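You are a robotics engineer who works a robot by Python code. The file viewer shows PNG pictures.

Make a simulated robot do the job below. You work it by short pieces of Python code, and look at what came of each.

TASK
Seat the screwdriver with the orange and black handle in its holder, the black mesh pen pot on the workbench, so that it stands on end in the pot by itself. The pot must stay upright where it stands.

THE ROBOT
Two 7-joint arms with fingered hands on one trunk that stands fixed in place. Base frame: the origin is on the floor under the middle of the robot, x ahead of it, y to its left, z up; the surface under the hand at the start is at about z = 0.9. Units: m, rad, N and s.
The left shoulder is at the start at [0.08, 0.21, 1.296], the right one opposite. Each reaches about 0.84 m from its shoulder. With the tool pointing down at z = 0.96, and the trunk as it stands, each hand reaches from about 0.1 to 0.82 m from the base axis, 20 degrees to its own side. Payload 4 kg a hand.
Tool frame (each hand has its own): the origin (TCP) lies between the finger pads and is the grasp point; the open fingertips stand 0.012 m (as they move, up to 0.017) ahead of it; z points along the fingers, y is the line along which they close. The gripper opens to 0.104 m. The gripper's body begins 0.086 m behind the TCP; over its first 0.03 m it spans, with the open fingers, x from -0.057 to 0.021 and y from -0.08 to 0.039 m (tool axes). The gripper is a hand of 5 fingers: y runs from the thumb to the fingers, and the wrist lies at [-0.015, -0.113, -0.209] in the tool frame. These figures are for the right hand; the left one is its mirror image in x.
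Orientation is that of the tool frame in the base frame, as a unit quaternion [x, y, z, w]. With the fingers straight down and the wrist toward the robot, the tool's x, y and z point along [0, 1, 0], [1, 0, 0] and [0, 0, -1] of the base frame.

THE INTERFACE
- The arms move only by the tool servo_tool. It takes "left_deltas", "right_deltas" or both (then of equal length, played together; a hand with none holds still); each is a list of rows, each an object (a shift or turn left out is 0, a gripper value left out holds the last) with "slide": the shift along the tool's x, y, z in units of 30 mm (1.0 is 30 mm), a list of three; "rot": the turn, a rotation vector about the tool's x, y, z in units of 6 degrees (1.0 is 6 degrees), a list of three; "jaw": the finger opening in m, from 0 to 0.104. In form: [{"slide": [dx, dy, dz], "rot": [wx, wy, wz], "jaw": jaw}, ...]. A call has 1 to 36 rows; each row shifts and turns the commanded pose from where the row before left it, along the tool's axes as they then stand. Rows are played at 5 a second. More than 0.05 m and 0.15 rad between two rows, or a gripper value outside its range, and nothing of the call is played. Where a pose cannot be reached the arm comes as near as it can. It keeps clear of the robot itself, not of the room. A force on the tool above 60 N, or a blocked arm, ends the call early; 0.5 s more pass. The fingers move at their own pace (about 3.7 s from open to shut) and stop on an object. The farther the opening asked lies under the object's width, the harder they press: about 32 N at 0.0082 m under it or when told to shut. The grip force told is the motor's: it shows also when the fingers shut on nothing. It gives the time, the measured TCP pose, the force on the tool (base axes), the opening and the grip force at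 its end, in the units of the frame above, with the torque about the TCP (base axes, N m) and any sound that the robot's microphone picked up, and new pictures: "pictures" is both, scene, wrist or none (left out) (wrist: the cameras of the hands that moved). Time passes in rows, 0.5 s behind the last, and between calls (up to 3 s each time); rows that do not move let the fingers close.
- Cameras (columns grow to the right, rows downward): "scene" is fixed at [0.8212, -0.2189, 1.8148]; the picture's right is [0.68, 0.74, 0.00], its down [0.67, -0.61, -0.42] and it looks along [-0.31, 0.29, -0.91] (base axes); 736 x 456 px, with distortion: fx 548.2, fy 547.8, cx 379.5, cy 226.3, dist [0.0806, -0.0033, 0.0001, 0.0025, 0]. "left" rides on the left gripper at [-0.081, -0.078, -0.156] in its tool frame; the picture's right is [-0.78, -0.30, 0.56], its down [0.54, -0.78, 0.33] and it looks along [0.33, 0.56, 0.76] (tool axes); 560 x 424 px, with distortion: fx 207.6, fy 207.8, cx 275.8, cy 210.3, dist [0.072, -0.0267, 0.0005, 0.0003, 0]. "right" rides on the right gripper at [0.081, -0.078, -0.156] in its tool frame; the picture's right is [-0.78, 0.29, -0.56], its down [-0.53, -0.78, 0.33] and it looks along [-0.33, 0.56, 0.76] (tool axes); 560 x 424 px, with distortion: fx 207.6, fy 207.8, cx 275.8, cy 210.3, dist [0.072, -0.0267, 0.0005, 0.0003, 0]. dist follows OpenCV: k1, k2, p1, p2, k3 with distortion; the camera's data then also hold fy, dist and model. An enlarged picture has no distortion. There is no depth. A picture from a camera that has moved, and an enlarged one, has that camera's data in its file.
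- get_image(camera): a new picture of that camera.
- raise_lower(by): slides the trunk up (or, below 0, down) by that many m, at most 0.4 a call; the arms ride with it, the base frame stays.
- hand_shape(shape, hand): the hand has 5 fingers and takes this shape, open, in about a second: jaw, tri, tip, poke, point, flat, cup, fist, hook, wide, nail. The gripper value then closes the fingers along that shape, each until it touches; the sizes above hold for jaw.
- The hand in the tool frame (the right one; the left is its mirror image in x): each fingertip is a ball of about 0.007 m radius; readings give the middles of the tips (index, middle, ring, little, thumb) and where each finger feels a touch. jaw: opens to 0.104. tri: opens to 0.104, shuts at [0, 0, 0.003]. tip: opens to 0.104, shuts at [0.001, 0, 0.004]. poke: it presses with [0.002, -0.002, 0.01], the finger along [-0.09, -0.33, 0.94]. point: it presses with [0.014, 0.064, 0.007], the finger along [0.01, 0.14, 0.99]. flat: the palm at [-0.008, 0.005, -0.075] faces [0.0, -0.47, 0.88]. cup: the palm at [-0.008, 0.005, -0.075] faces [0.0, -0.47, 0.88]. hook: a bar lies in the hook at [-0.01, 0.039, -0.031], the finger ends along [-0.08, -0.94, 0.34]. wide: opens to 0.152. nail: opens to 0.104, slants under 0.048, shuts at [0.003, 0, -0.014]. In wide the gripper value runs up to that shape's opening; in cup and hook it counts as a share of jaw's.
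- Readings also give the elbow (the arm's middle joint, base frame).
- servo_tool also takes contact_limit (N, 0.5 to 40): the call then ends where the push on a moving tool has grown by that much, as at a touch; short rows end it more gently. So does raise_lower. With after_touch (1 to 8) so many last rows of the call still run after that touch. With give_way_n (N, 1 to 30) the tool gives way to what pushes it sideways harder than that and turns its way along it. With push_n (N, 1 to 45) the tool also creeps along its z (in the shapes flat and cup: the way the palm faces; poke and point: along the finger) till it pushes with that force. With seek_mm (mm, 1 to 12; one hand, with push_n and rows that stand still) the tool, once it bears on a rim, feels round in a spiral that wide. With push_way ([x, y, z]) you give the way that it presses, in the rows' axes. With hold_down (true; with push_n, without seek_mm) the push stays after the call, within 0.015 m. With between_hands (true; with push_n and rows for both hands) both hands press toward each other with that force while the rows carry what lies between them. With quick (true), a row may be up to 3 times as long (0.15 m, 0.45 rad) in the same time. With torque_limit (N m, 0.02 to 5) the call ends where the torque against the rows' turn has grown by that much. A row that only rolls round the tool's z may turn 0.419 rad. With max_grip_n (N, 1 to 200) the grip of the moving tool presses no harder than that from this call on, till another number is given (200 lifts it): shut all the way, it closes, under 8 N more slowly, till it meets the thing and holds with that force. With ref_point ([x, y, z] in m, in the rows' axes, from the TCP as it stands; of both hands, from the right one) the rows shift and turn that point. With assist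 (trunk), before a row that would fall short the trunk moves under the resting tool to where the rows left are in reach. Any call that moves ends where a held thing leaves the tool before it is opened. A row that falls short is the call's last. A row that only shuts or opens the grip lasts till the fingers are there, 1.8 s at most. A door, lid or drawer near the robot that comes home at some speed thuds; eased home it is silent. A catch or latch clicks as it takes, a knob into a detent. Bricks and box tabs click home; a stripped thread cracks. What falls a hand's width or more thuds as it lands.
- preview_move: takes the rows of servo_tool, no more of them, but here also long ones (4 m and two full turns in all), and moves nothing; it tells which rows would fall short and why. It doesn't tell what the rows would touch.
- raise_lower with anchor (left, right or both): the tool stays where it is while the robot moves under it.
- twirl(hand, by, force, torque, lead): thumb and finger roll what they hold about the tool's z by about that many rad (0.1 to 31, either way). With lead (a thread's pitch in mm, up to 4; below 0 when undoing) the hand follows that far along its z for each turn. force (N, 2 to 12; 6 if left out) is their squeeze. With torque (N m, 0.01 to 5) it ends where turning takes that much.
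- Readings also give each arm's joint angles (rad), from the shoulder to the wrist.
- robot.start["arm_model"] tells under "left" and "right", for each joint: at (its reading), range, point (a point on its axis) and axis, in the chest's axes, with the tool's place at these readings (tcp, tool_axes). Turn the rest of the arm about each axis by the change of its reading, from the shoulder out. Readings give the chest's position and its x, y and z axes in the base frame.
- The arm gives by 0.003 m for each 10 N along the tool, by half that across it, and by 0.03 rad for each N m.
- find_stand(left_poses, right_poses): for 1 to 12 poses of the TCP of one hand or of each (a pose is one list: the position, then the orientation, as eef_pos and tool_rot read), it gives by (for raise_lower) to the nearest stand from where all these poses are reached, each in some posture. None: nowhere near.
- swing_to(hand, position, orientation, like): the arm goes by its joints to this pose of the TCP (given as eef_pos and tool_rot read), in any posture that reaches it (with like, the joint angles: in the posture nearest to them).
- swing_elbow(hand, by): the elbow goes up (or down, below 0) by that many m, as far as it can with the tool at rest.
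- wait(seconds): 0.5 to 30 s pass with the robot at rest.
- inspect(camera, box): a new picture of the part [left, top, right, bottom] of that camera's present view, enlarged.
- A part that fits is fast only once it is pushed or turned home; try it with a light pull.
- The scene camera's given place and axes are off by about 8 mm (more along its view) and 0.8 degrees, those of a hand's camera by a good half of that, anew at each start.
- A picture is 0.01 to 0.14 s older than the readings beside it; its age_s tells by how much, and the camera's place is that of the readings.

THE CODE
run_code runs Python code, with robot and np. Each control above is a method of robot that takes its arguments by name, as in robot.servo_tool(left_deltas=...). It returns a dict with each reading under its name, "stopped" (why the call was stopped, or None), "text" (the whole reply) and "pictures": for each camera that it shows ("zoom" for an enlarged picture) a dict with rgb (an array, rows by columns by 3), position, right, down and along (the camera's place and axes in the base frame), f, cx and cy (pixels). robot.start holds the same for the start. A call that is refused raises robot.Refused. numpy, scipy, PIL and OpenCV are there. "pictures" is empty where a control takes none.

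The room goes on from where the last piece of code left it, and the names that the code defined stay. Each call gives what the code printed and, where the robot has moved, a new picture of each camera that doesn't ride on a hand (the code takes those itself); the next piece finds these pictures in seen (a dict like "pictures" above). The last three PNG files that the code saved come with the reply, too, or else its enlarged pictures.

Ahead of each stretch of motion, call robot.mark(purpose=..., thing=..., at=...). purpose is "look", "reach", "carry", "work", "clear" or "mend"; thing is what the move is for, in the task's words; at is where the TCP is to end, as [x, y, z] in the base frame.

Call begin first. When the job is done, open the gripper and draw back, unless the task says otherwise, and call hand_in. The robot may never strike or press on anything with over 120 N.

Request:
begin()

```text
The code runs in /workdir/runs/start0.
t: 0.0
left_eef_pos: [0.5684, 0.2174, 1.2811]
left_tool_rot: [0.706, 0.708, 0.0, 0.0]
left_contact_force: [1.0, -0.9, -0.1]
left_torque: [-0.02, -0.04, 0.0]
left_gripper_width: 0.1039
left_grip_force: 0.1
left_shape: jaw
left_fingertips: [[-0.0053, 0.0588, 0.003], [0.011, 0.0592, 0.0049], [0.0281, 0.0602, -0.0007], [0.0428, 0.0572, -0.0193], [-0.0006, -0.0588, 0.0026]]
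left_joint angles: [0.417, 1.408, -0.48, 1.464, 0.641, -2.018, 0.363]
left_elbow: [0.3463, 0.3386, 1.2289]
right_eef_pos: [0.5041, -0.2481, 1.2497]
right_tool_rot: [0.706, 0.708, 0.0, -0.001]
right_contact_force: [-0.3, -0.1, 0.0]
right_torque: [0.01, 0.03, 0.0]
right_gripper_width: 0.1035
right_grip_force: 0.1
right_shape: jaw
right_fingertips: [[0.0058, 0.0574, 0.0031], [-0.0114, 0.0591, 0.0036], [-0.0282, 0.059, 0.0005], [-0.0434, 0.0568, -0.0189], [0.0002, -0.0587, 0.0022]]
right_joint angles: [0.703, 1.342, -0.623, 1.761, 0.906, -2.016, 0.508]
right_elbow: [0.2929, -0.4048, 1.2104]
trunk travel left (down, up): [-0.671, 0.169]
chest position: [0.0043, -0.0001, 1.2969]
chest axes: [[1.0, 0.0004, -0.0031], [-0.0004, 1.0, 0.0002], [0.0031, -0.0002, 1.0]]
at 0 s; pictures: scene
```

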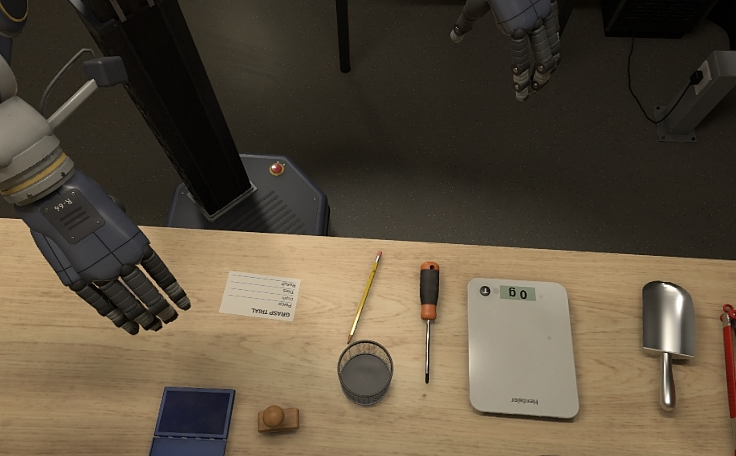

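```python
print(robot.start.keys())
print(robot.start['text'])
from PIL import Image
for k,v in robot.start['pictures'].items():
    print(k,{a:b for a,b in v.items() if a!='rgb'})
print(robot.start['arm_model'])
S=robot.get_image(camera='scene'); L=robot.get_image(camera='left'); R=robot.get_image(camera='right')
for n,p in (('left',L),('right',R)):
    print({a:b for a,b in p['pictures'][n].items() if a!='rgb'})
    Image.fromarray(p['pictures'][n]['rgb']).save(n+'.png')
z=robot.inspect(camera='scene',box=[310,240,490,420])
print({a:b for a,b in z['pictures']['zoom'].items() if a!='rgb'})
Image.fromarray(z['pictures']['zoom']['rgb']).save('z.png')
```

```text
dict_keys(['stopped', 'text', 't', 'left_eef_pos', 'left_tool_rot', 'left_contact_force', 'left_torque', 'left_gripper_width', 'left_grip_force', 'left_shape', 'left_fingertips', 'left_joint angles', 'left_elbow', 'right_eef_pos', 'right_tool_rot', 'right_contact_force', 'right_torque', 'right_gripper_width', 'right_grip_force', 'right_shape', 'right_fingertips', 'right_joint angles', 'right_elbow', 'trunk travel left (down, up)', 'chest position', 'chest axes', 'pictures', 'arm_model'])
t: 0.0
left_eef_pos: [0.5684, 0.2174, 1.2811]
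left_tool_rot: [0.706, 0.708, 0.0, 0.0]
left_contact_force: [1.0, -0.9, -0.1]
left_torque: [-0.02, -0.04, 0.0]
left_gripper_width: 0.1039
left_grip_force: 0.1
left_shape: jaw
left_fingertips: [[-0.0053, 0.0588, 0.003], [0.011, 0.0592, 0.0049], [0.0281, 0.0602, -0.0007], [0.0428, 0.0572, -0.0193], [-0.0006, -0.0588, 0.0026]]
left_joint angles: [0.417, 1.408, -0.48, 1.464, 0.641, -2.018, 0.363]
left_elbow: [0.3463, 0.3386, 1.2289]
right_eef_pos: [0.5041, -0.2481, 1.2497]
right_tool_rot: [0.706, 0.708, 0.0, -0.001]
right_contact_force: [-0.3, -0.1, 0.0]
right_torque: [0.01, 0.03, 0.0]
right_gripper_width: 0.1035
right_grip_force: 0.1
right_shape: jaw
right_fingertips: [[0.0058, 0.0574, 0.0031], [-0.0114, 0.0591, 0.0036], [-0.0282, 0.059, 0.0005], [-0.0434, 0.0568, -0.0189], [0.0002, -0.0587, 0.0022]]
right_joint angles: [0.703, 1.342, -0.623, 1.761, 0.906, -2.016, 0.508]
right_elbow: [0.2929, -0.4048, 1.2104]
trunk travel left (down, up): [-0.671, 0.169]
chest position: [0.0043, -0.0001, 1.2969]
chest axes: [[1.0, 0.0004, -0.0031], [-0.0004, 1.0, 0.0002], [0.0031, -0.0002, 1.0]]
scene {'position': array([ 0.8212, -0.2189,  1.8148]), 'right': array([0.6768, 0.7362, 0.    ]), 'down': array([ 0.6666, -0.6129, -0.4242]), 'along': array([-0.3123,  0.2871, -0.9056]), 'f': 548.2, 'cx': 379.5, 'cy': 226.3, 'fy': 547.8, 'dist': array([ 0.0806, -0.0033,  0.0001,  0.0025,  0.    ]), 'model': 'radial', 'age_s': 0.089}
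right {'position': array([ 0.4275, -0.1682,  1.4034]), 'right': array([ 0.2986, -0.7759,  0.5558]), 'down': array([-0.7769, -0.5358, -0.3305]), 'along': array([ 0.5543, -0.3332, -0.7628]), 'f': 207.6, 'cx': 275.8, 'cy': 210.3, 'fy': 207.8, 'dist': array([ 0.072 , -0.0267,  0.0005,  0.0003,  0.    ]), 'model': 'radial', 'age_s': 0.082}
left {'position': array([0.4911, 0.1363, 1.4372]), 'right': array([-0.2958, -0.7755, -0.5578]), 'down': array([-0.7783,  0.5342, -0.33  ]), 'along': array([ 0.5539,  0.3366, -0.7615]), 'f': 207.6, 'cx': 275.8, 'cy': 210.3, 'fy': 207.8, 'dist': array([ 0.072 , -0.0267,  0.0005,  0.0003,  0.    ]), 'model': 'radial', 'age_s': 0.086}
{'left': {'at': [0.41731, 1.40918, -0.48031, 1.46381, 0.64071, -2.01725, 0.36285], 'range': [[-1.8675, 1.8675], [-1.15192, 2.16421], [-2.56563, 2.56563], [0.03491, 2.56563], [-2.86234, 2.86234], [-2.00713, 2.00713], [-3.00197, 3.00197]], 'point': [[0.0758, 0.2103, 0.0703], [0.076, 0.2103, 0.0003], [0.1573, 0.2463, -0.0139], [0.3405, 0.3376, -0.0647], [0.3626, 0.2982, 0.0224], [0.4462, 0.2329, 0.1967], [0.4886, 0.233, 0.141]], 'axis': [[-0.0031, 0.0002, 1.0], [0.4053, -0.9142, 0.0014], [-0.9028, -0.4, 0.1581], [0.2929, -0.8409, -0.455], [-0.4096, 0.3197, -0.8544], [-0.2816, -0.9352, -0.2149], [-0.6058, -0.0004, 0.7956]], 'slides': [False, False, False, False, False, False, False], 'tcp': [0.5607, 0.218, -0.012], 'tool_axes': [[-0.0009, 1.0, -0.0002], [1.0, 0.0009, 0.005], [0.005, -0.0002, -1.0]]}, 'right': {'at': [0.70389, 1.34163, -0.62326, 1.76121, 0.90495, -2.0162, 0.50789], 'range': [[-1.8675, 1.8675], [-1.15192, 2.16421], [-2.56563, 2.56563], [0.03491, 2.56563], [-2.86234, 2.86234], [-2.00713, 2.00713], [-3.00197, 3.00197]], 'point': [[0.0758, -0.2097, 0.0704], [0.076, -0.2097, 0.0004], [0.1429, -0.2664, -0.0199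], [0.2886, -0.4053, -0.0829], [0.3072, -0.352, -0.0027], [0.3819, -0.2624, 0.1647], [0.4243, -0.2624, 0.109]], 'axis': [[0.0031, -0.0002, -1.0], [-0.6471, -0.7624, -0.0018], [0.7431, -0.6303, -0.2248], [-0.4261, -0.7047, 0.5673], [0.366, 0.4392, 0.8205], [0.3874, -0.8735, 0.2948], [0.606, 0.0003, -0.7955]], 'slides': [False, False, False, False, False, False, False], 'tcp': [0.4964, -0.2474, -0.044], 'tool_axes': [[-0.0006, 1.0, 0.0], [1.0, 0.0006, 0.0052], [0.0052, 0.0, -1.0]]}}
{'position': array([0.4911, 0.1363, 1.4372]), 'right': array([-0.2958, -0.7755, -0.5578]), 'down': array([-0.7783,  0.5342, -0.33  ]), 'along': array([ 0.5539,  0.3366, -0.7615]), 'f': 207.6, 'cx': 275.8, 'cy': 210.3, 'fy': 207.8, 'dist': array([ 0.072 , -0.0267,  0.0005,  0.0003,  0.    ]), 'model': 'radial', 'age_s': 0.086}
{'position': array([ 0.4275, -0.1682,  1.4034]), 'right': array([ 0.2986, -0.7759,  0.5558]), 'down': array([-0.7769, -0.5358, -0.3305]), 'along': array([ 0.5543, -0.3332, -0.7628]), 'f': 207.6, 'cx': 275.8, 'cy': 210.3, 'fy': 207.8, 'dist': array([ 0.072 , -0.0267,  0.0005,  0.0003,  0.    ]), 'model': 'radial', 'age_s': 0.082}
{'position': array([ 0.8212, -0.2189,  1.8148]), 'right': array([0.6768, 0.7362, 0.    ]), 'down': array([ 0.6666, -0.6129, -0.4242]), 'along': array([-0.3123,  0.2871, -0.9056]), 'f': 1397.3, 'cx': 316.2, 'cy': -34.8, 'age_s': 0.089}
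at 0 s; pictures: left.png, right.png, z.png
```

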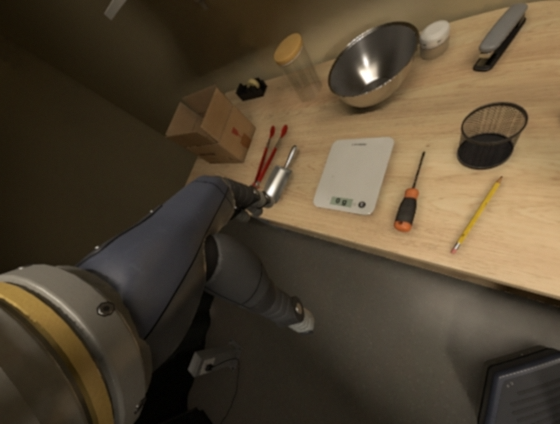

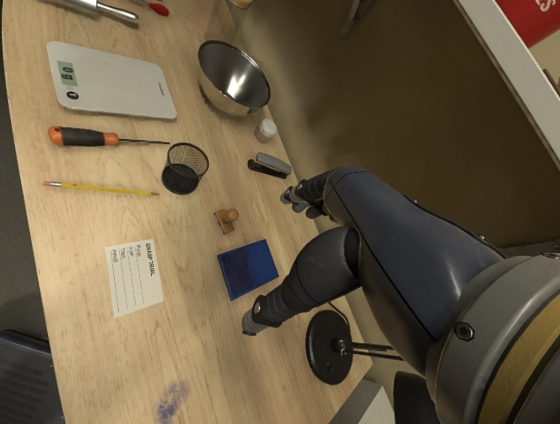

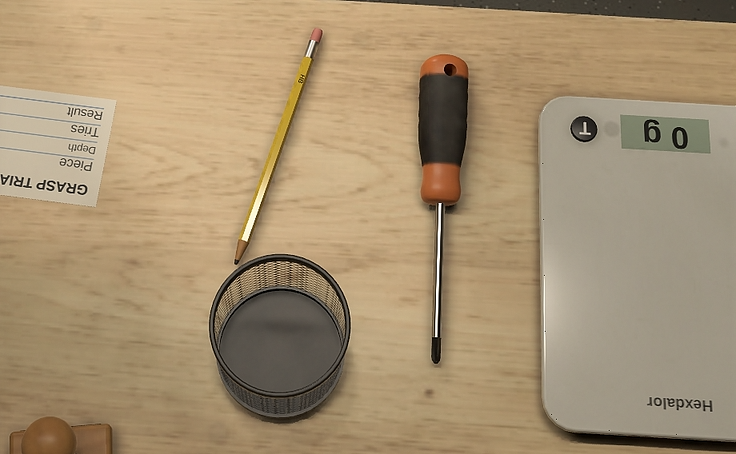

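```python
zS=z['pictures']['zoom']
zL=robot.inspect(camera='left',box=[370,90,550,260])['pictures']['zoom']
zR=robot.inspect(camera='right',box=[30,90,230,230])['pictures']['zoom']
for n,p in (('zL',zL),('zR',zR)):
    print(p['rgb'].shape,{a:b for a,b in p.items() if a!='rgb'})
    Image.fromarray(p['rgb']).save(n+'.png')
print(zS['rgb'].shape)
```

```text
(420, 560, 3) {'position': array([0.4911, 0.1363, 1.4372]), 'right': array([-0.2958, -0.7755, -0.5578]), 'down': array([-0.7783,  0.5342, -0.33  ]), 'along': array([ 0.5539,  0.3366, -0.7615]), 'f': 526.6, 'cx': -170.3, 'cy': 296.2, 'age_s': 0.086}
(420, 560, 3) {'position': array([ 0.4275, -0.1682,  1.4034]), 'right': array([ 0.2986, -0.7759,  0.5558]), 'down': array([-0.7769, -0.5358, -0.3305]), 'along': array([ 0.5543, -0.3332, -0.7628]), 'f': 611.1, 'cx': 691.9, 'cy': 354.1, 'age_s': 0.082}
(454, 736, 3)
at 0 s; pictures: zL.png, zR.png
```

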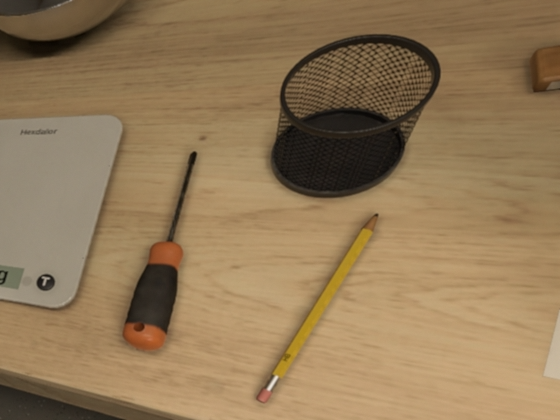

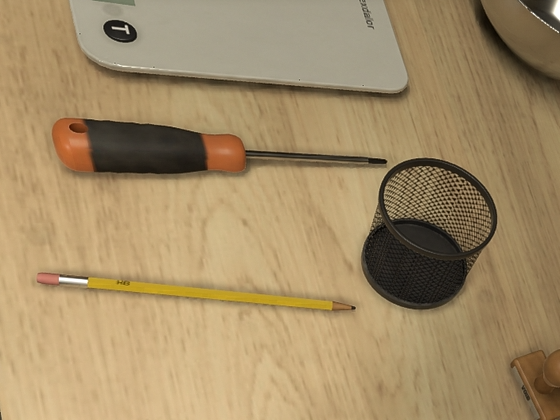

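```python
def ray(p,u,v):
    d=p['right']*(u-p['cx'])/p['f']+p['down']*(v-p['cy'])/p['f']+p['along']
    return p['position'],d/np.linalg.norm(d)
def tri(*obs):
    A=np.zeros((3,3));b=np.zeros(3);rs=[]
    for p,u,v in obs:
        o,d=ray(p,u,v);M=np.eye(3)-np.outer(d,d);A+=M;b+=M@o;rs.append((o,M))
    x=np.linalg.solve(A,b)
    return x,[round(float(np.linalg.norm(M@(x-o))),4) for o,M in rs]
def onz(p,u,v,z):
    o,d=ray(p,u,v);return o+d*(z-o[2])/d[2]
def proj(p,X):
    d=np.asarray(X)-p['position'];zz=d@p['along']
    return np.stack([p['cx']+p['f']*(d@p['right'])/zz,p['cy']+p['f']*(d@p['down'])/zz],-1)
np.set_printoptions(precision=4,suppress=True)
pts={'tip':[(436,363),(193,152),(387,161.5)],'neck':[(441,203),(171,242),(246,154)],'hole':[(450,70),(139,327),(77,128)],'ptip':[(236,264),(378,214),(355,309)],'peras':[(318,29),(262,400),(38,277)],'T':[(584,129),(46,282),(120,31)]}
for k,(a,b,c) in pts.items():
    print(k,tri((zS,*a),(zL,*b),(zR,*c)),tri((zL,*b),(zR,*c)))
```

```text
tip (array([ 0.772 , -0.0501,  0.9009]), [0.0147, 0.0124, 0.0039]) (array([ 0.7869, -0.0445,  0.8844]), [0.001, 0.001])
neck (array([0.6998, 0.0207, 0.9106]), [0.0116, 0.0102, 0.0021]) (array([0.7101, 0.0268, 0.8971]), [0.0004, 0.0004])
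hole (array([0.6402, 0.0869, 0.9268]), [0.012, 0.0103, 0.0023]) (array([0.6486, 0.095 , 0.9143]), [0.0004, 0.0004])
ptip (array([ 0.6389, -0.1046,  0.8999]), [0.0135, 0.0111, 0.0038]) (array([ 0.6491, -0.1014,  0.884 ]), [0.0006, 0.0006])
peras (array([0.5516, 0.0465, 0.9018]), [0.0117, 0.01, 0.0026]) (array([0.5582, 0.0531, 0.8877]), [0.0003, 0.0003])
T (array([0.7278, 0.1287, 0.9142]), [0.0122, 0.0105, 0.0022]) (array([0.7385, 0.1383, 0.901 ]), [0.0002, 0.0002])
at 0 s; pictures: none, as the robot has not moved
```

```python
pS=robot.inspect(camera='scene',box=[320,330,410,410])['pictures']['zoom']
pL=robot.inspect(camera='left',box=[448,95,538,175])['pictures']['zoom']
pR=robot.inspect(camera='right',box=[145,135,225,200])['pictures']['zoom']
for n,p in (('pS',pS),('pL',pL),('pR',pR)):
    print(p['rgb'].shape,p['f'],p['cx'],p['cy'])
    Image.fromarray(p['rgb']).save(n+'.png')
```

```text
(454, 736, 3) 3162.8 451.6 -596.9
(420, 560, 3) 1136.7 -858.7 604.6
(420, 560, 3) 1356.4 861.7 485.8
at 0 s; pictures: pS.png, pL.png, pR.png
```

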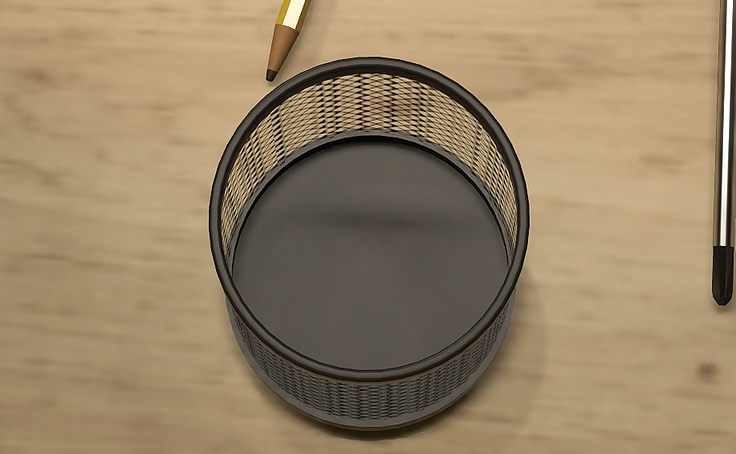

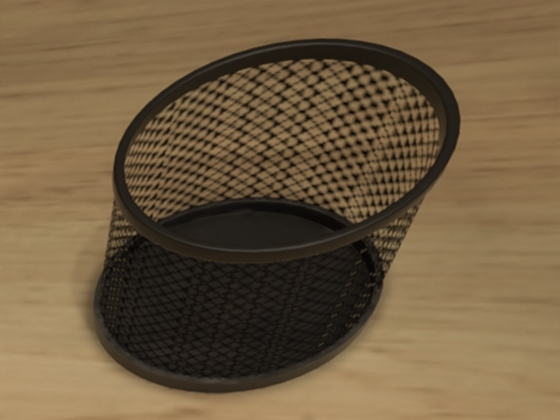

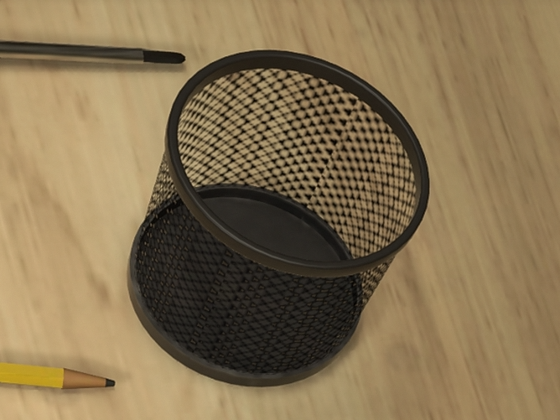

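```python
from scipy.optimize import least_squares
from scipy.spatial.transform import Rotation as Rot
from PIL import ImageDraw
rimL=[(119,175),(140,122),(200,75),(270,49),(330,43),(400,55),(445,90),(453,125),(430,175),(380,217),(310,243),(240,252),(170,239),(130,210)]
rimR=[(171,135),(182,95),(220,63),(265,54),(320,63),(380,103),(415,150),(424,195),(405,240),(365,263),(320,267),(260,252),(205,210),(180,172)]
baseL=[(95,310),(105,345),(140,375),(210,392),(280,383),(340,352),(375,313)]
baseR=[(127,280),(140,322),(180,361),(230,383),(280,385),(325,368),(352,338)]
def res(x,sets):
    r=[]
    for p,P in sets:
        for u,v in P:
            q=onz(p,u,v,x[2]);r.append(np.hypot(q[0]-x[0],q[1]-x[1])-x[3])
    return r
for s in ([(pL,rimL),(pR,rimR)],[(pL,baseL),(pR,baseR)]):
    f=least_squares(res,[0.71,-0.12,0.95,0.04],args=(s,));print(f.x,np.std(f.fun))
hS=robot.inspect(camera='scene',box=[390,255,470,330])['pictures']['zoom']
hR=robot.inspect(camera='right',box=[42,110,130,165])['pictures']['zoom']
hL=robot.inspect(camera='left',box=[380,175,440,238])['pictures']['zoom']
for n,p in (('hS',hS),('hL',hL),('hR',hR)):
    print(p['rgb'].shape,p['f'],p['cx'],p['cy'])
    Image.fromarray(p['rgb']).save(n+'.png')
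```

```text
[ 0.7123 -0.1148  0.9817  0.0405] 0.0010119175747829007
[ 0.7126 -0.1163  0.8844  0.0423] 0.0007292543839458274
(454, 736, 3) 3328.7 62.6 -173.8
(420, 560, 3) 1409.4 -606.6 235.4
(420, 560, 3) 1408.0 1514.9 685.0
at 0 s; pictures: hS.png, hL.png, hR.png
```

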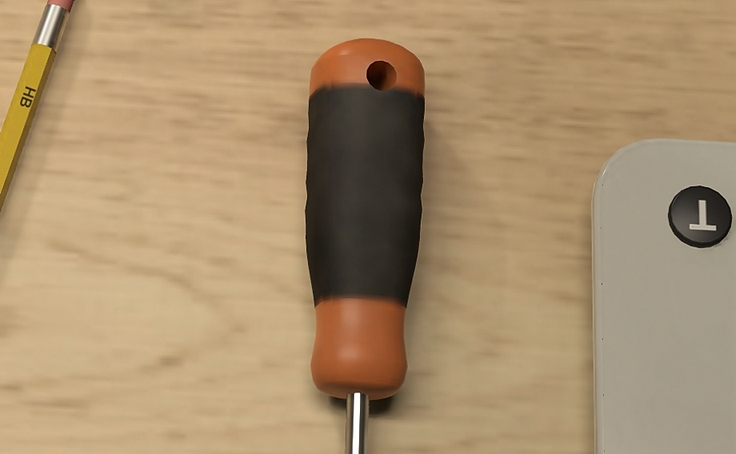

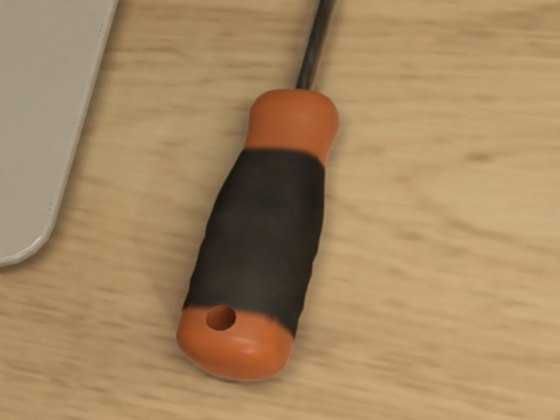

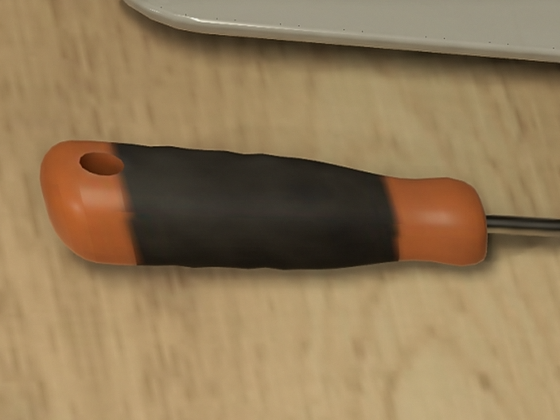

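```python
from scipy.spatial.transform import Slerp
cur=robot.start
def pose(r,h='right'):
    return np.array(r[h+'_eef_pos'],float),Rot.from_quat(r[h+'_tool_rot'])
def rows_from(p0,R0,path):
    rows=[]
    for it in path:
        p,Rr=it[0],it[1]
        row={'slide':(R0.inv().apply(p-p0)/0.03).tolist(),'rot':((R0.inv()*Rr).as_rotvec()/np.radians(6)).tolist()}
        if len(it)>2 and it[2] is not None: row['jaw']=float(it[2])
        rows.append(row);p0,R0=p,Rr
    return rows
def Rgrasp(az,pitch):
    # az: heading of butt->tip, pitch: tip-down angle
    a=np.array([np.cos(az),np.sin(az),0]);Z=np.array([0,0,1.])
    x=-(a*np.cos(pitch)-Z*np.sin(pitch));zz=-Z*np.cos(pitch)-a*np.sin(pitch)
    return Rot.from_matrix(np.column_stack([x,np.cross(zz,x),zz]))
def lin(p0,R0,p1,R1,n):
    s=Slerp([0,1],Rot.concatenate([R0,R1]))
    return [(p0+(p1-p0)*t,s(t)) for t in np.arange(1,n+1)/n]
p0,R0=pose(cur)
az=np.radians(-45)
Rg=Rgrasp(az,0);pg=np.array([0.665,0.075,0.903])
pot=np.array([0.7124,-0.1155,0.884])
for azf in (-70,-90,-110,-130):
    af=np.radians(azf);Rf=Rgrasp(af,np.radians(59))
    tipf=pot+np.array([np.cos(af),np.sin(af),0])*0.035+[0,0,0.003]
    pf=tipf+Rf.apply([0.173,0,0])
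    path=lin(p0,R0,pg+[0,0,0.09],Rg,4)+lin(pg+[0,0,0.09],Rg,pg,Rg,2)+lin(pg,Rg,pg+[0,0,0.08],Rg,1)+lin(pg+[0,0,0.08],Rg,pf+[0,0,0.13],Rf,6)+lin(pf+[0,0,0.13],Rf,pf,Rf,2)
    print(azf,pf,robot.preview_move(right_deltas=rows_from(p0,R0,path))['text'])
```

```text
-70 [ 0.6939 -0.0647  1.0353] every row is in reach
right fingertips at the last pose, as now bent (base frame): [[0.746, -0.04, 1.039], [0.749, -0.047, 1.024], [0.754, -0.058, 1.011], [0.76, -0.082, 1.008], [0.637, -0.083, 1.034]]
-90 [ 0.7124 -0.0614  1.0353] every row is in reach
right fingertips at the last pose, as now bent (base frame): [[0.77, -0.056, 1.039], [0.771, -0.064, 1.024], [0.771, -0.076, 1.011], [0.769, -0.1, 1.008], [0.653, -0.06, 1.034]]
-110 [ 0.7309 -0.0647  1.0353] every row is in reach
right fingertips at the last pose, as now bent (base frame): [[0.787, -0.079, 1.039], [0.785, -0.087, 1.024], [0.781, -0.099, 1.011], [0.771, -0.121, 1.008], [0.675, -0.043, 1.034]]
-130 [ 0.7472 -0.0741  1.0353] every row is in reach
right fingertips at the last pose, as now bent (base frame): [[0.794, -0.107, 1.039], [0.79, -0.114, 1.024], [0.782, -0.123, 1.011], [0.765, -0.141, 1.008], [0.702, -0.035, 1.034]]
at 0 s; pictures: scene
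```

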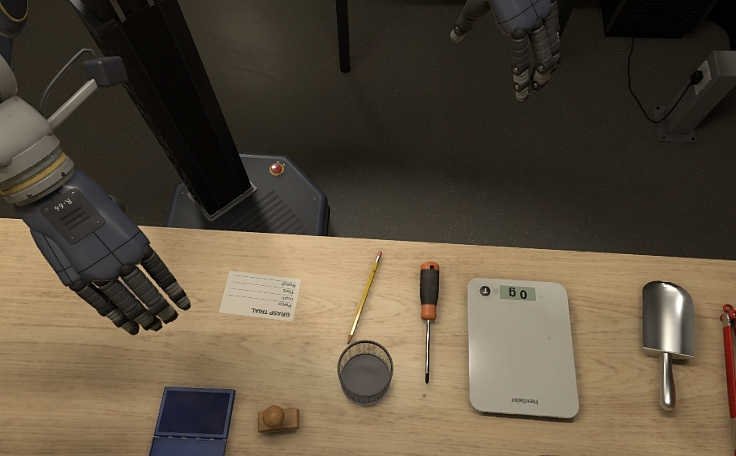

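```python
R0full=R['pictures']['right'];L0full=L['pictures']['left'];S0full=S['pictures']['scene']
cR=robot.inspect(camera='right',box=[80,210,220,330])['pictures']['zoom']
sR=robot.inspect(camera='right',box=[35,35,185,135])['pictures']['zoom']
def ease(t): return t*t*(3-2*t)
def smooth(p0,R0,p1,R1,n,j0=None,j1=None,ctrl=None):
    s=Slerp([0,1],Rot.concatenate([R0,R1]));out=[]
    for t in np.arange(1,n+1)/n:
        e=min(ease(t),1.0)
        p=p0+(p1-p0)*e if ctrl is None else (1-e)**2*p0+2*e*(1-e)*np.asarray(ctrl)+e*e*p1
        out.append((p,s(e),None if j1 is None else j0+(j1-j0)*t))
    return out
ppre=np.array([0.665,0.074,0.975])
robot.mark(purpose='reach',thing='screwdriver with the orange and black handle',at=ppre.tolist())
path=smooth(p0,R0,ppre,Rg,18,0.104,0.072,ctrl=[0.63,0.0,1.12])
cur=robot.servo_tool(right_deltas=rows_from(p0,R0,path),pictures='wrist')
print(cur['text'])
R1full=cur['pictures']['right']
Image.fromarray(R1full['rgb']).resize((1120,848),Image.LANCZOS).save('r1.png')
```

```text
t: 4.7
left_eef_pos: [0.5682, 0.2191, 1.2804]
left_tool_rot: [0.706, 0.708, 0.0, 0.0]
left_contact_force: [0.3, 0.1, 0.0]
left_torque: [-0.01, 0.0, 0.0]
left_gripper_width: 0.1039
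left_grip_force: 0.1
left_shape: jaw
left_fingertips: [[-0.0053, 0.0588, 0.003], [0.011, 0.0592, 0.0049], [0.0281, 0.0602, -0.0007], [0.0428, 0.0572, -0.0193], [-0.0006, -0.0588, 0.0026]]
left_joint angles: [0.417, 1.407, -0.48, 1.468, 0.641, -2.019, 0.365]
left_elbow: [0.3446, 0.3396, 1.2304]
right_eef_pos: [0.6647, 0.0765, 0.9761]
right_tool_rot: [0.382, 0.924, -0.001, 0.001]
right_contact_force: [0.0, -0.3, 0.7]
right_torque: [0.03, 0.02, 0.03]
right_gripper_width: 0.073
right_grip_force: 0.0
right_shape: jaw
right_fingertips: [[0.0059, 0.0434, 0.0034], [-0.0115, 0.0424, 0.0048], [-0.0272, 0.0445, 0.0003], [-0.0424, 0.0423, -0.012], [0.0005, -0.0444, 0.0034]]
right_joint angles: [-0.079, 1.204, -1.063, 0.637, 1.073, -0.913, -0.199]
right_elbow: [0.3559, -0.2061, 1.1803]
right joints allow a turn about the tool's z of: [1.396, -0.349]
trunk travel left (down, up): [-0.671, 0.169]
chest position: [0.0047, 0.0012, 1.2967]
chest axes: [[1.0, 0.0, -0.0036], [0.0, 1.0, -0.0008], [0.0036, 0.0008, 1.0]]
at 5 s; pictures: scene, r1.png
```

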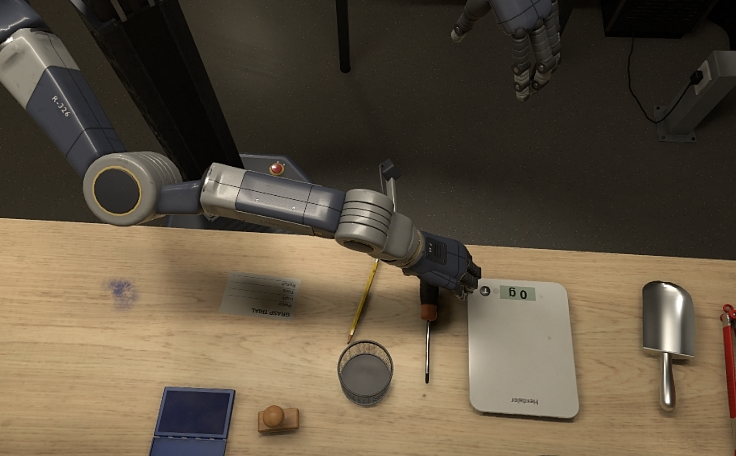

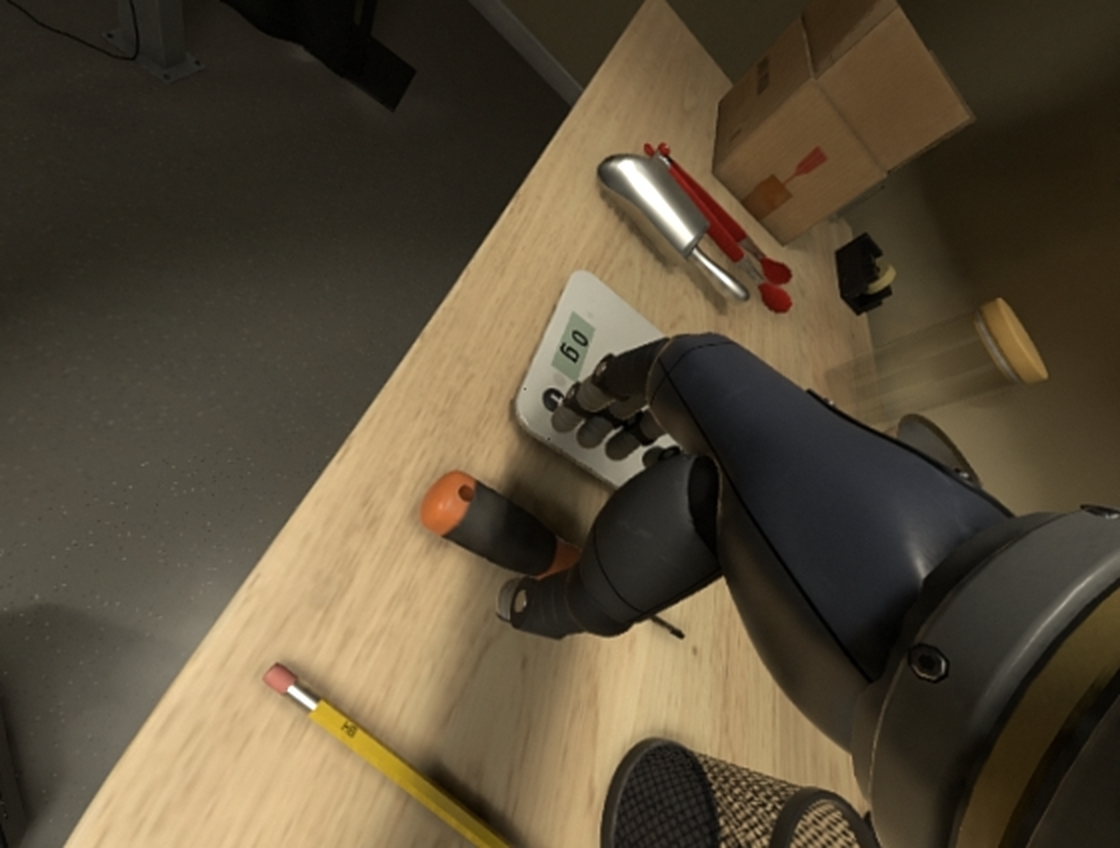

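```python
st1=cur
h1=robot.inspect(camera='right',box=[195,180,355,330])['pictures']['zoom']
e1=robot.inspect(camera='right',box=[120,315,220,400])['pictures']['zoom']
s1=robot.inspect(camera='right',box=[250,140,330,235])['pictures']['zoom']
def save(n,p,k=2):
    im=Image.fromarray(p['rgb']);im.resize((im.width*k,im.height*k),Image.LANCZOS).save(n+'.png')
for n,p in (('h1',h1),('e1',e1),('s1',s1)):
    print(p['rgb'].shape,p['f'],p['cx'],p['cy']);save(n,p,1)
```

```text
(420, 560, 3) 592.0 282.1 86.0
(420, 560, 3) 1073.9 806.3 -520.5
(420, 560, 3) 923.7 217.3 310.1
at 5 s; pictures: h1.png, e1.png, s1.png
```

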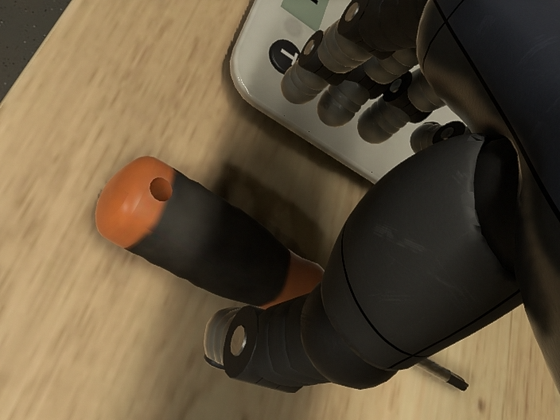

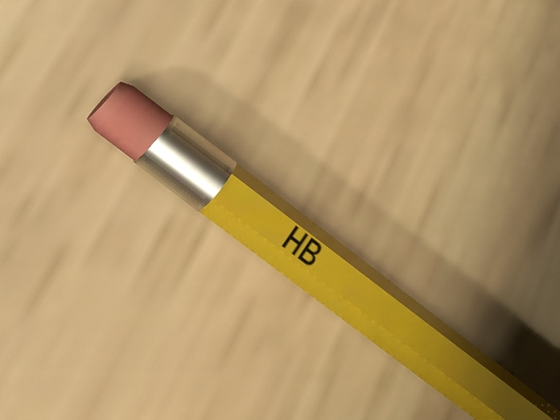

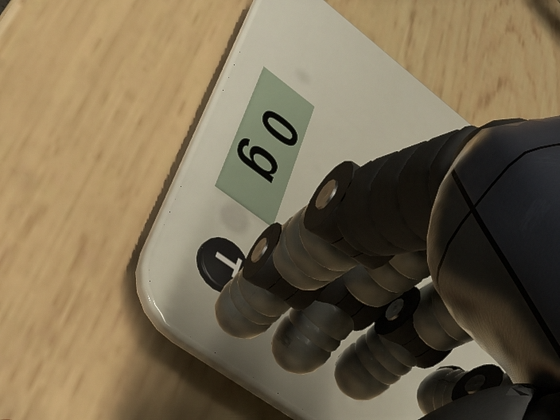

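```python
save('sR',sR,2);save('zR',zR,2);save('zL',zL,2)
p1,R1=pose(cur)
print(proj(s1,p1+R1.apply(cur['right_fingertips'])))
print(proj(h1,p1+R1.apply(cur['right_fingertips'])))
print(tri((h1,161,189),(hR,102,164)),tri((h1,161,189),(hR,102,164),(hL,221,318)))
print(tri((h1,467,388),(pR,186,58)))
print(tri((e1,302,246),(zR,124,284)))
```

```text
[[239.3179 301.5136]
 [291.3443 346.0147]
 [354.1973 367.1662]
 [434.602  392.8236]
 [125.7112 696.2944]]
[[296.2113  80.497 ]
 [329.555  109.0178]
 [369.8376 122.5737]
 [421.369  139.0176]
 [223.4007 333.5123]]
(array([0.6499, 0.0924, 0.92  ]), [0.0034, 0.0034]) (array([0.65  , 0.0938, 0.9175]), [0.0045, 0.0025, 0.0024])
(array([ 0.7787, -0.0479,  0.9056]), [0.0044, 0.0044])
(array([0.579 , 0.0147, 0.897 ]), [0.0022, 0.0022])
at 5 s; pictures: sR.png, zR.png, zL.png
```

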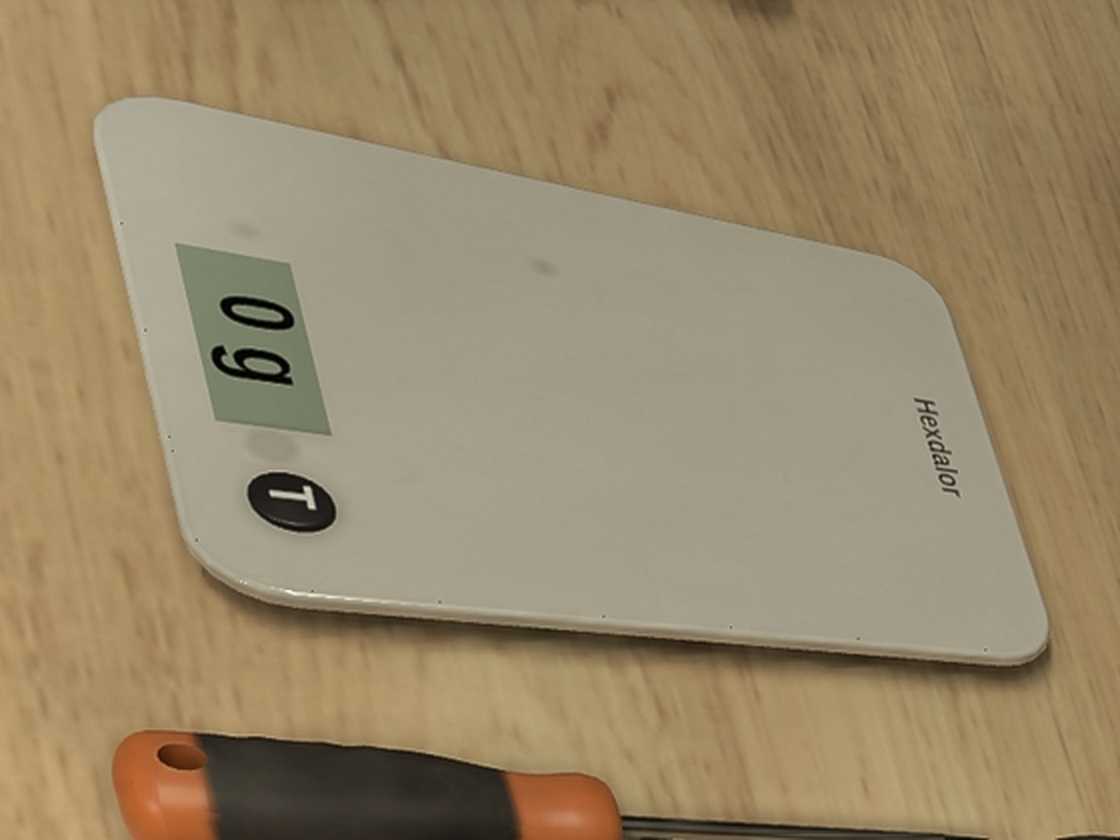

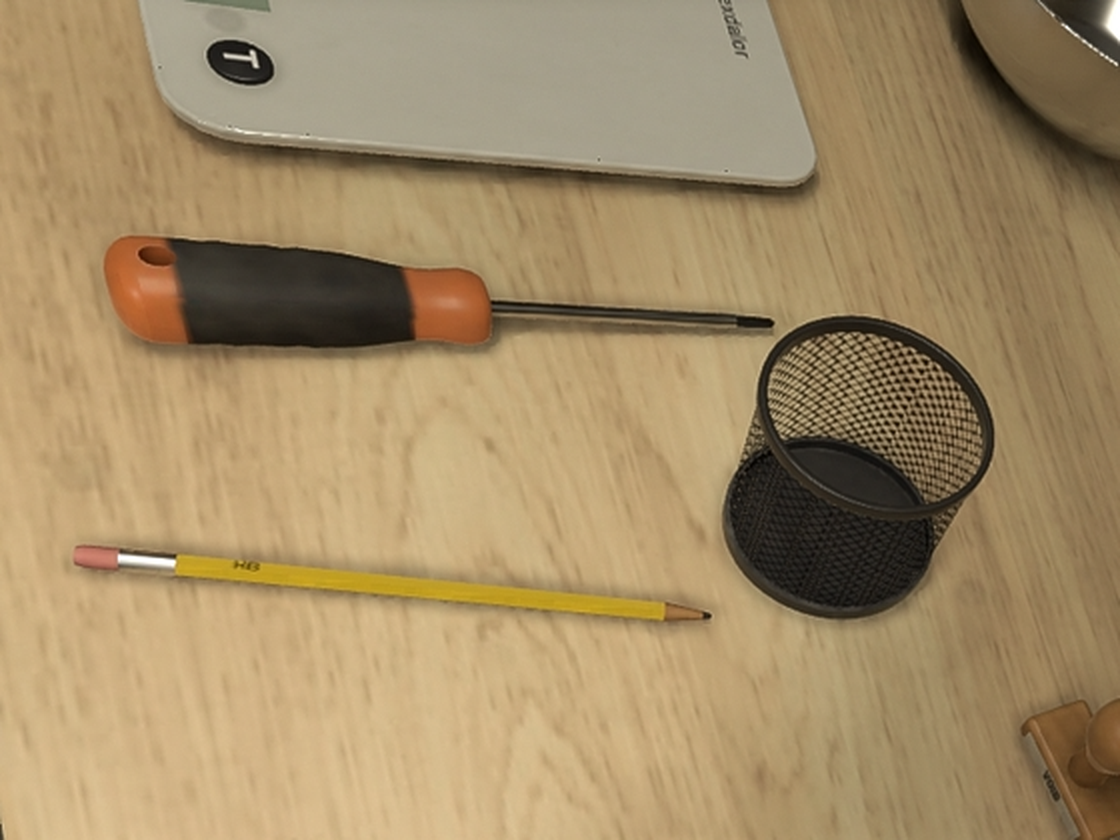

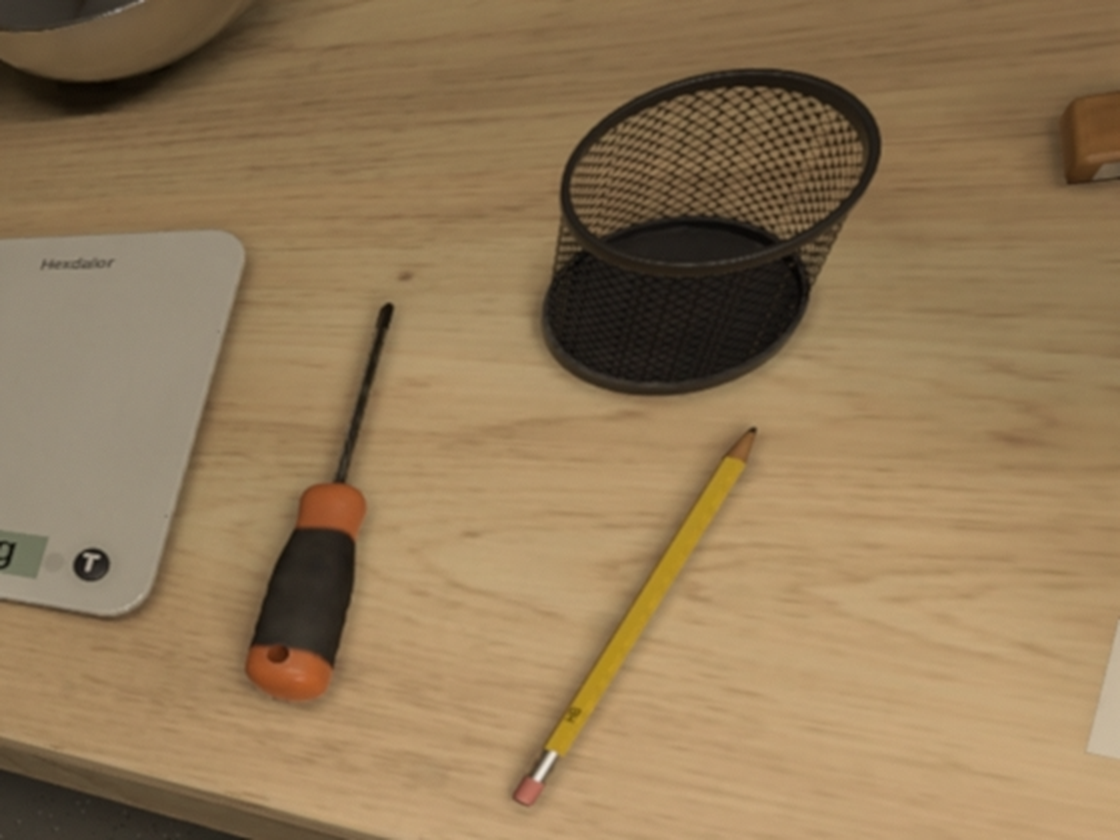

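```python
import cv2
def corr(p,e):
    M=np.column_stack([p['right'],p['down'],p['along']])
    M2=M@Rot.from_rotvec(e[3:]).as_matrix()
    q=dict(p);q['position']=p['position']+M@e[:3];q['right'],q['down'],q['along']=M2.T
    return q
def projd(p,X):
    d=np.asarray(X)-p['position'];zz=d@p['along'];x=(d@p['right'])/zz;y=(d@p['down'])/zz
    if 'dist' in p:
        k1,k2,a,b,k3=p['dist'];r2=x*x+y*y;g=1+k1*r2+k2*r2*r2
        x,y=x*g+2*a*x*y+b*(r2+2*x*x),y*g+a*(r2+2*y*y)+2*b*x*y
    return np.stack([p['cx']+p['f']*x,p['cy']+p.get('fy',p['f'])*y],-1)
obs={
'hole':[('S',hS,381,75.5),('L',hL,221,318),('R',hR,102,164),('R',h1,161,189)],
'tip':[('S',pS,722,305),('L',zL,194,152),('R',pR,185,58),('R',h1,467,388)],
'HB':[('S',hS,27,97),('L',zL,286.5,357.5),('R',zR,123,283),('R',e1,302,246)],
'ptip':[('S',pS,270,80),('L',zL,377,214),('R',pR,115,383)],
'T':[('S',hS,700,216.5),('L',zL,45.5,282),('R',sR,146,250),('R',s1,222,263)],
'd1':[('S',zS,621,115),('L',zL,19,289),('R',sR,107.5,210),('R',s1,215,187)],
'd2':[('S',zS,709,119),('R',sR,87.5,121.5),('R',s1,264,67)],
'd3':[('S',zS,711,153),('R',sR,145.5,132),('R',s1,314,106)],
'd4':[('S',zS,621,149),('L',zL,24,268),('R',sR,166,217.5)],
'knot':[('S',pS,706,370),('L',zL,202.5,137.5)],
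'hex':[('S',zS,680,404),('L',zL,38.5,132),('R',sR,469,223.5)],
}
known=[('R',s1,p1+R1.apply(st1['right_fingertips'][i]),uv,0.0015) for i,uv in ((0,(243,311)),(1,(301,346)),(2,(362,372)))]
rimS=[(215,215),(228,155),(270,98),(320,71),(370,63),(425,74),(475,107),(510,160),(523,220),(510,285),(470,340),(420,367),(370,375),(310,363),(260,328),(226,275)]
circ={'rim':[('L',pL,rimL),('R',pR,rimR),('S',pS,rimS)],'base':[('L',pL,baseL),('R',pR,baseR)]}
def BA(verbose=True):
    names=list(obs)
    X0=np.array([tri(*[(p,u,v) for c,p,u,v in obs[n]])[0] for n in names])
    def f(x):
        E={'S':x[:6],'L':x[6:12],'R':x[12:18]};pc=x[18:24];X=x[24:].reshape(-1,3);r=[]
        r+=list(x[:3]/0.008)+list(x[3:6]/0.012)
        for k in (6,12): r+=list(x[k:k+3]/0.004)+list(x[k+3:k+6]/0.007)
        for n,Xi in zip(names,X):
            for c,p,u,v in obs[n]:
                r+=list((projd(corr(p,E[c]),Xi)-[u,v])/p['f']/0.0012)
        for c,p,Xk,uv,s in known:
            r+=list((projd(corr(p,E[c]),Xk)-uv)/p['f']*np.linalg.norm(Xk-p['position'])/s)
        for c,p,P in circ['rim']: r+=list(np.array(res([pc[0],pc[1],pc[2],pc[3]],[(corr(p,E[c]),P)]))/0.0015)
        for c,p,P in circ['base']: r+=list(np.array(res([pc[0],pc[1],pc[4],pc[5]],[(corr(p,E[c]),P)]))/0.0015)
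        D=dict(zip(names,X))
        r+=[(D['knot'][2]-pc[4])/0.001,(D['ptip'][2]-0.0036-pc[4])/0.001,(D['HB'][2]-0.007-pc[4])/0.001]
        r+=[(D[k][2]-D['hex'][2])/0.0007 for k in ('d1','d2','d3','d4')]
        return np.array(r)
    s=least_squares(f,np.r_[np.zeros(18),0.712,-0.115,0.98,0.04,0.885,0.042,X0.ravel()],x_scale=0.01)
    sd=np.sqrt(np.diag(np.linalg.inv(s.jac.T@s.jac)));x=s.x
    print('cost',s.cost,len(s.fun));print(x[:18].reshape(3,6));print('pot',x[18:24],sd[18:24])
    for i,n in enumerate(names): print(n,x[24+3*i:27+3*i],sd[24+3*i:27+3*i])
    return {'S':x[:6],'L':x[6:12],'R':x[12:18]},x[18:24],dict(zip(names,x[24:].reshape(-1,3)))
E,pc,D=BA()
```

```text
cost 16.519084002781067 163
[[ 0.0083 -0.0022 -0.      0.0018  0.0118 -0.0207]
 [-0.0027 -0.0012 -0.0054  0.0047  0.001   0.0004]
 [ 0.0001  0.0001 -0.0002  0.0059 -0.0092  0.0132]]
pot [ 0.7059 -0.1115  0.9977  0.0394  0.9026  0.0404] [0.0025 0.001  0.0028 0.0003 0.0031 0.0005]
hole [0.6454 0.0941 0.9331] [0.0023 0.0008 0.003 ]
tip [ 0.7766 -0.0426  0.9076] [0.0028 0.001  0.0031]
HB [0.5773 0.0205 0.9091] [0.002  0.0007 0.0031]
ptip [ 0.6443 -0.0964  0.9059] [0.0024 0.0009 0.0032]
T [0.7331 0.1369 0.9209] [0.0026 0.0011 0.003 ]
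d1 [0.7419 0.1623 0.9207] [0.0027 0.0012 0.0029]
d2 [0.7843 0.2049 0.9205] [0.0029 0.0014 0.003 ]
d3 [0.8013 0.1883 0.9202] [0.003  0.0014 0.003 ]
d4 [0.7593 0.1459 0.9204] [0.0027 0.0012 0.003 ]
knot [ 0.7871 -0.0573  0.9029] [0.003  0.0011 0.0032]
hex [0.8958 0.0517 0.9204] [0.0033 0.0013 0.0029]
at 5 s; pictures: none, as the robot has not moved
```

```python
l1=robot.inspect(camera='left',box=[360,140,480,260])['pictures']['zoom']
sc1=robot.inspect(camera='scene',box=[390,230,500,330])['pictures']['zoom']
def draw(name,p,c,balls=(),polys=(),k=2):
    q=corr(p,E[c]);im=Image.fromarray(p['rgb']);im=im.resize((im.width*k,im.height*k),Image.LANCZOS);d=ImageDraw.Draw(im)
    for X,r in balls:
        X=np.asarray(X);v=X-q['position'];v/=np.linalg.norm(v);a=np.cross(v,[0.3,0.2,1]);a/=np.linalg.norm(a);b=np.cross(v,a)
        t=np.linspace(0,2*np.pi,30)[:,None];P=(projd(q,X+r*(a*np.cos(t)+b*np.sin(t)))+0.5)*k
        d.line([tuple(x) for x in P],fill=(0,255,0))
    for P in polys:
        P=(projd(q,np.asarray(P))+0.5)*k;d.line([tuple(x) for x in P],fill=(0,255,255))
    im.save(name+'.png')
def ring(c,ax,r):
    ax=np.asarray(ax,float);a=np.cross(ax,[0.3,0.9,0.1]);a/=np.linalg.norm(a);b=np.cross(ax,a);t=np.linspace(0,2*np.pi,48)[:,None]
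    return np.asarray(c)+r*(a*np.cos(t)+b*np.sin(t))
# axis fit from silhouettes
sil=[('S',hS,[(309,100),(425,100),(306,160),(423,160),(305,215),(422,215)]),('L',hL,[(184,300),(299,325),(200,250),(314,268)]),('R',hR,[(125,143),(140,264),(220,151),(225,267)]),('R',h1,[(175,170),(135,253),(205,187),(165,270)])]
shaft=[('S',hS,[(357.5,400),(356,450)]),('L',hL,[(305,80),(324,5)]),('R',hR,[(495,223.5),(555,226.5)]),('R',h1,[(425,363)])]
def fa(x):
    A=x[:3];T=x[3:6];ax=(T-A)/np.linalg.norm(T-A);r=list((T-D['tip'])/0.0005)+[((D['hole']-A)@ax)/0.0005]
    for grp,rad in ((sil,x[6]),(shaft,0)):
        for c,p,P in grp:
            for u,v in P:
                o,d=ray(corr(p,E[c]),u,v);n=np.cross(d,ax);n/=np.linalg.norm(n);dd=(o-A)@n
                r.append(((abs(dd) if rad else dd)-rad)/0.0005)
    return r
s=least_squares(fa,np.r_[D['hole']-[0,0,0.015],D['tip'],0.016],x_scale=0.01);print(s.x,s.cost)
A=s.x[:3];T=s.x[3:6];ax=(T-A)/np.linalg.norm(T-A);print(ax,np.degrees(np.arctan2(ax[1],ax[0])),np.linalg.norm(T-A))
butt=A-ax*0.012;Ltot=np.linalg.norm(T-butt)
def model(butt,ax):
    return [ring(butt+ax*s_,ax,r_) for s_,r_ in ((0,0.006),(0.015,0.0165),(0.05,0.0165),(0.078,0.013),(0.096,0.0132),(0.102,0.009))]+[np.array([butt,butt+ax*Ltot])]
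potm=lambda:[ring([pc[0],pc[1],pc[2]],[0,0,1],pc[3]),ring([pc[0],pc[1],pc[4]],[0,0,1],pc[5])]
tips=[(x,0.007) for x in p1+R1.apply(st1['right_fingertips'])]
draw('a',l1,'L',tips,model(butt,ax));draw('b',sc1,'S',tips,model(butt,ax));draw('c',h1,'R',tips,model(butt,ax))
```

```text
[ 0.6428  0.0927  0.9189  0.7768 -0.0424  0.9076  0.0167] 1.993706069144773
[ 0.7031 -0.7087 -0.0589] -45.22864023942908 0.19058707445637735
at 5 s; pictures: a.png, b.png, c.png
```

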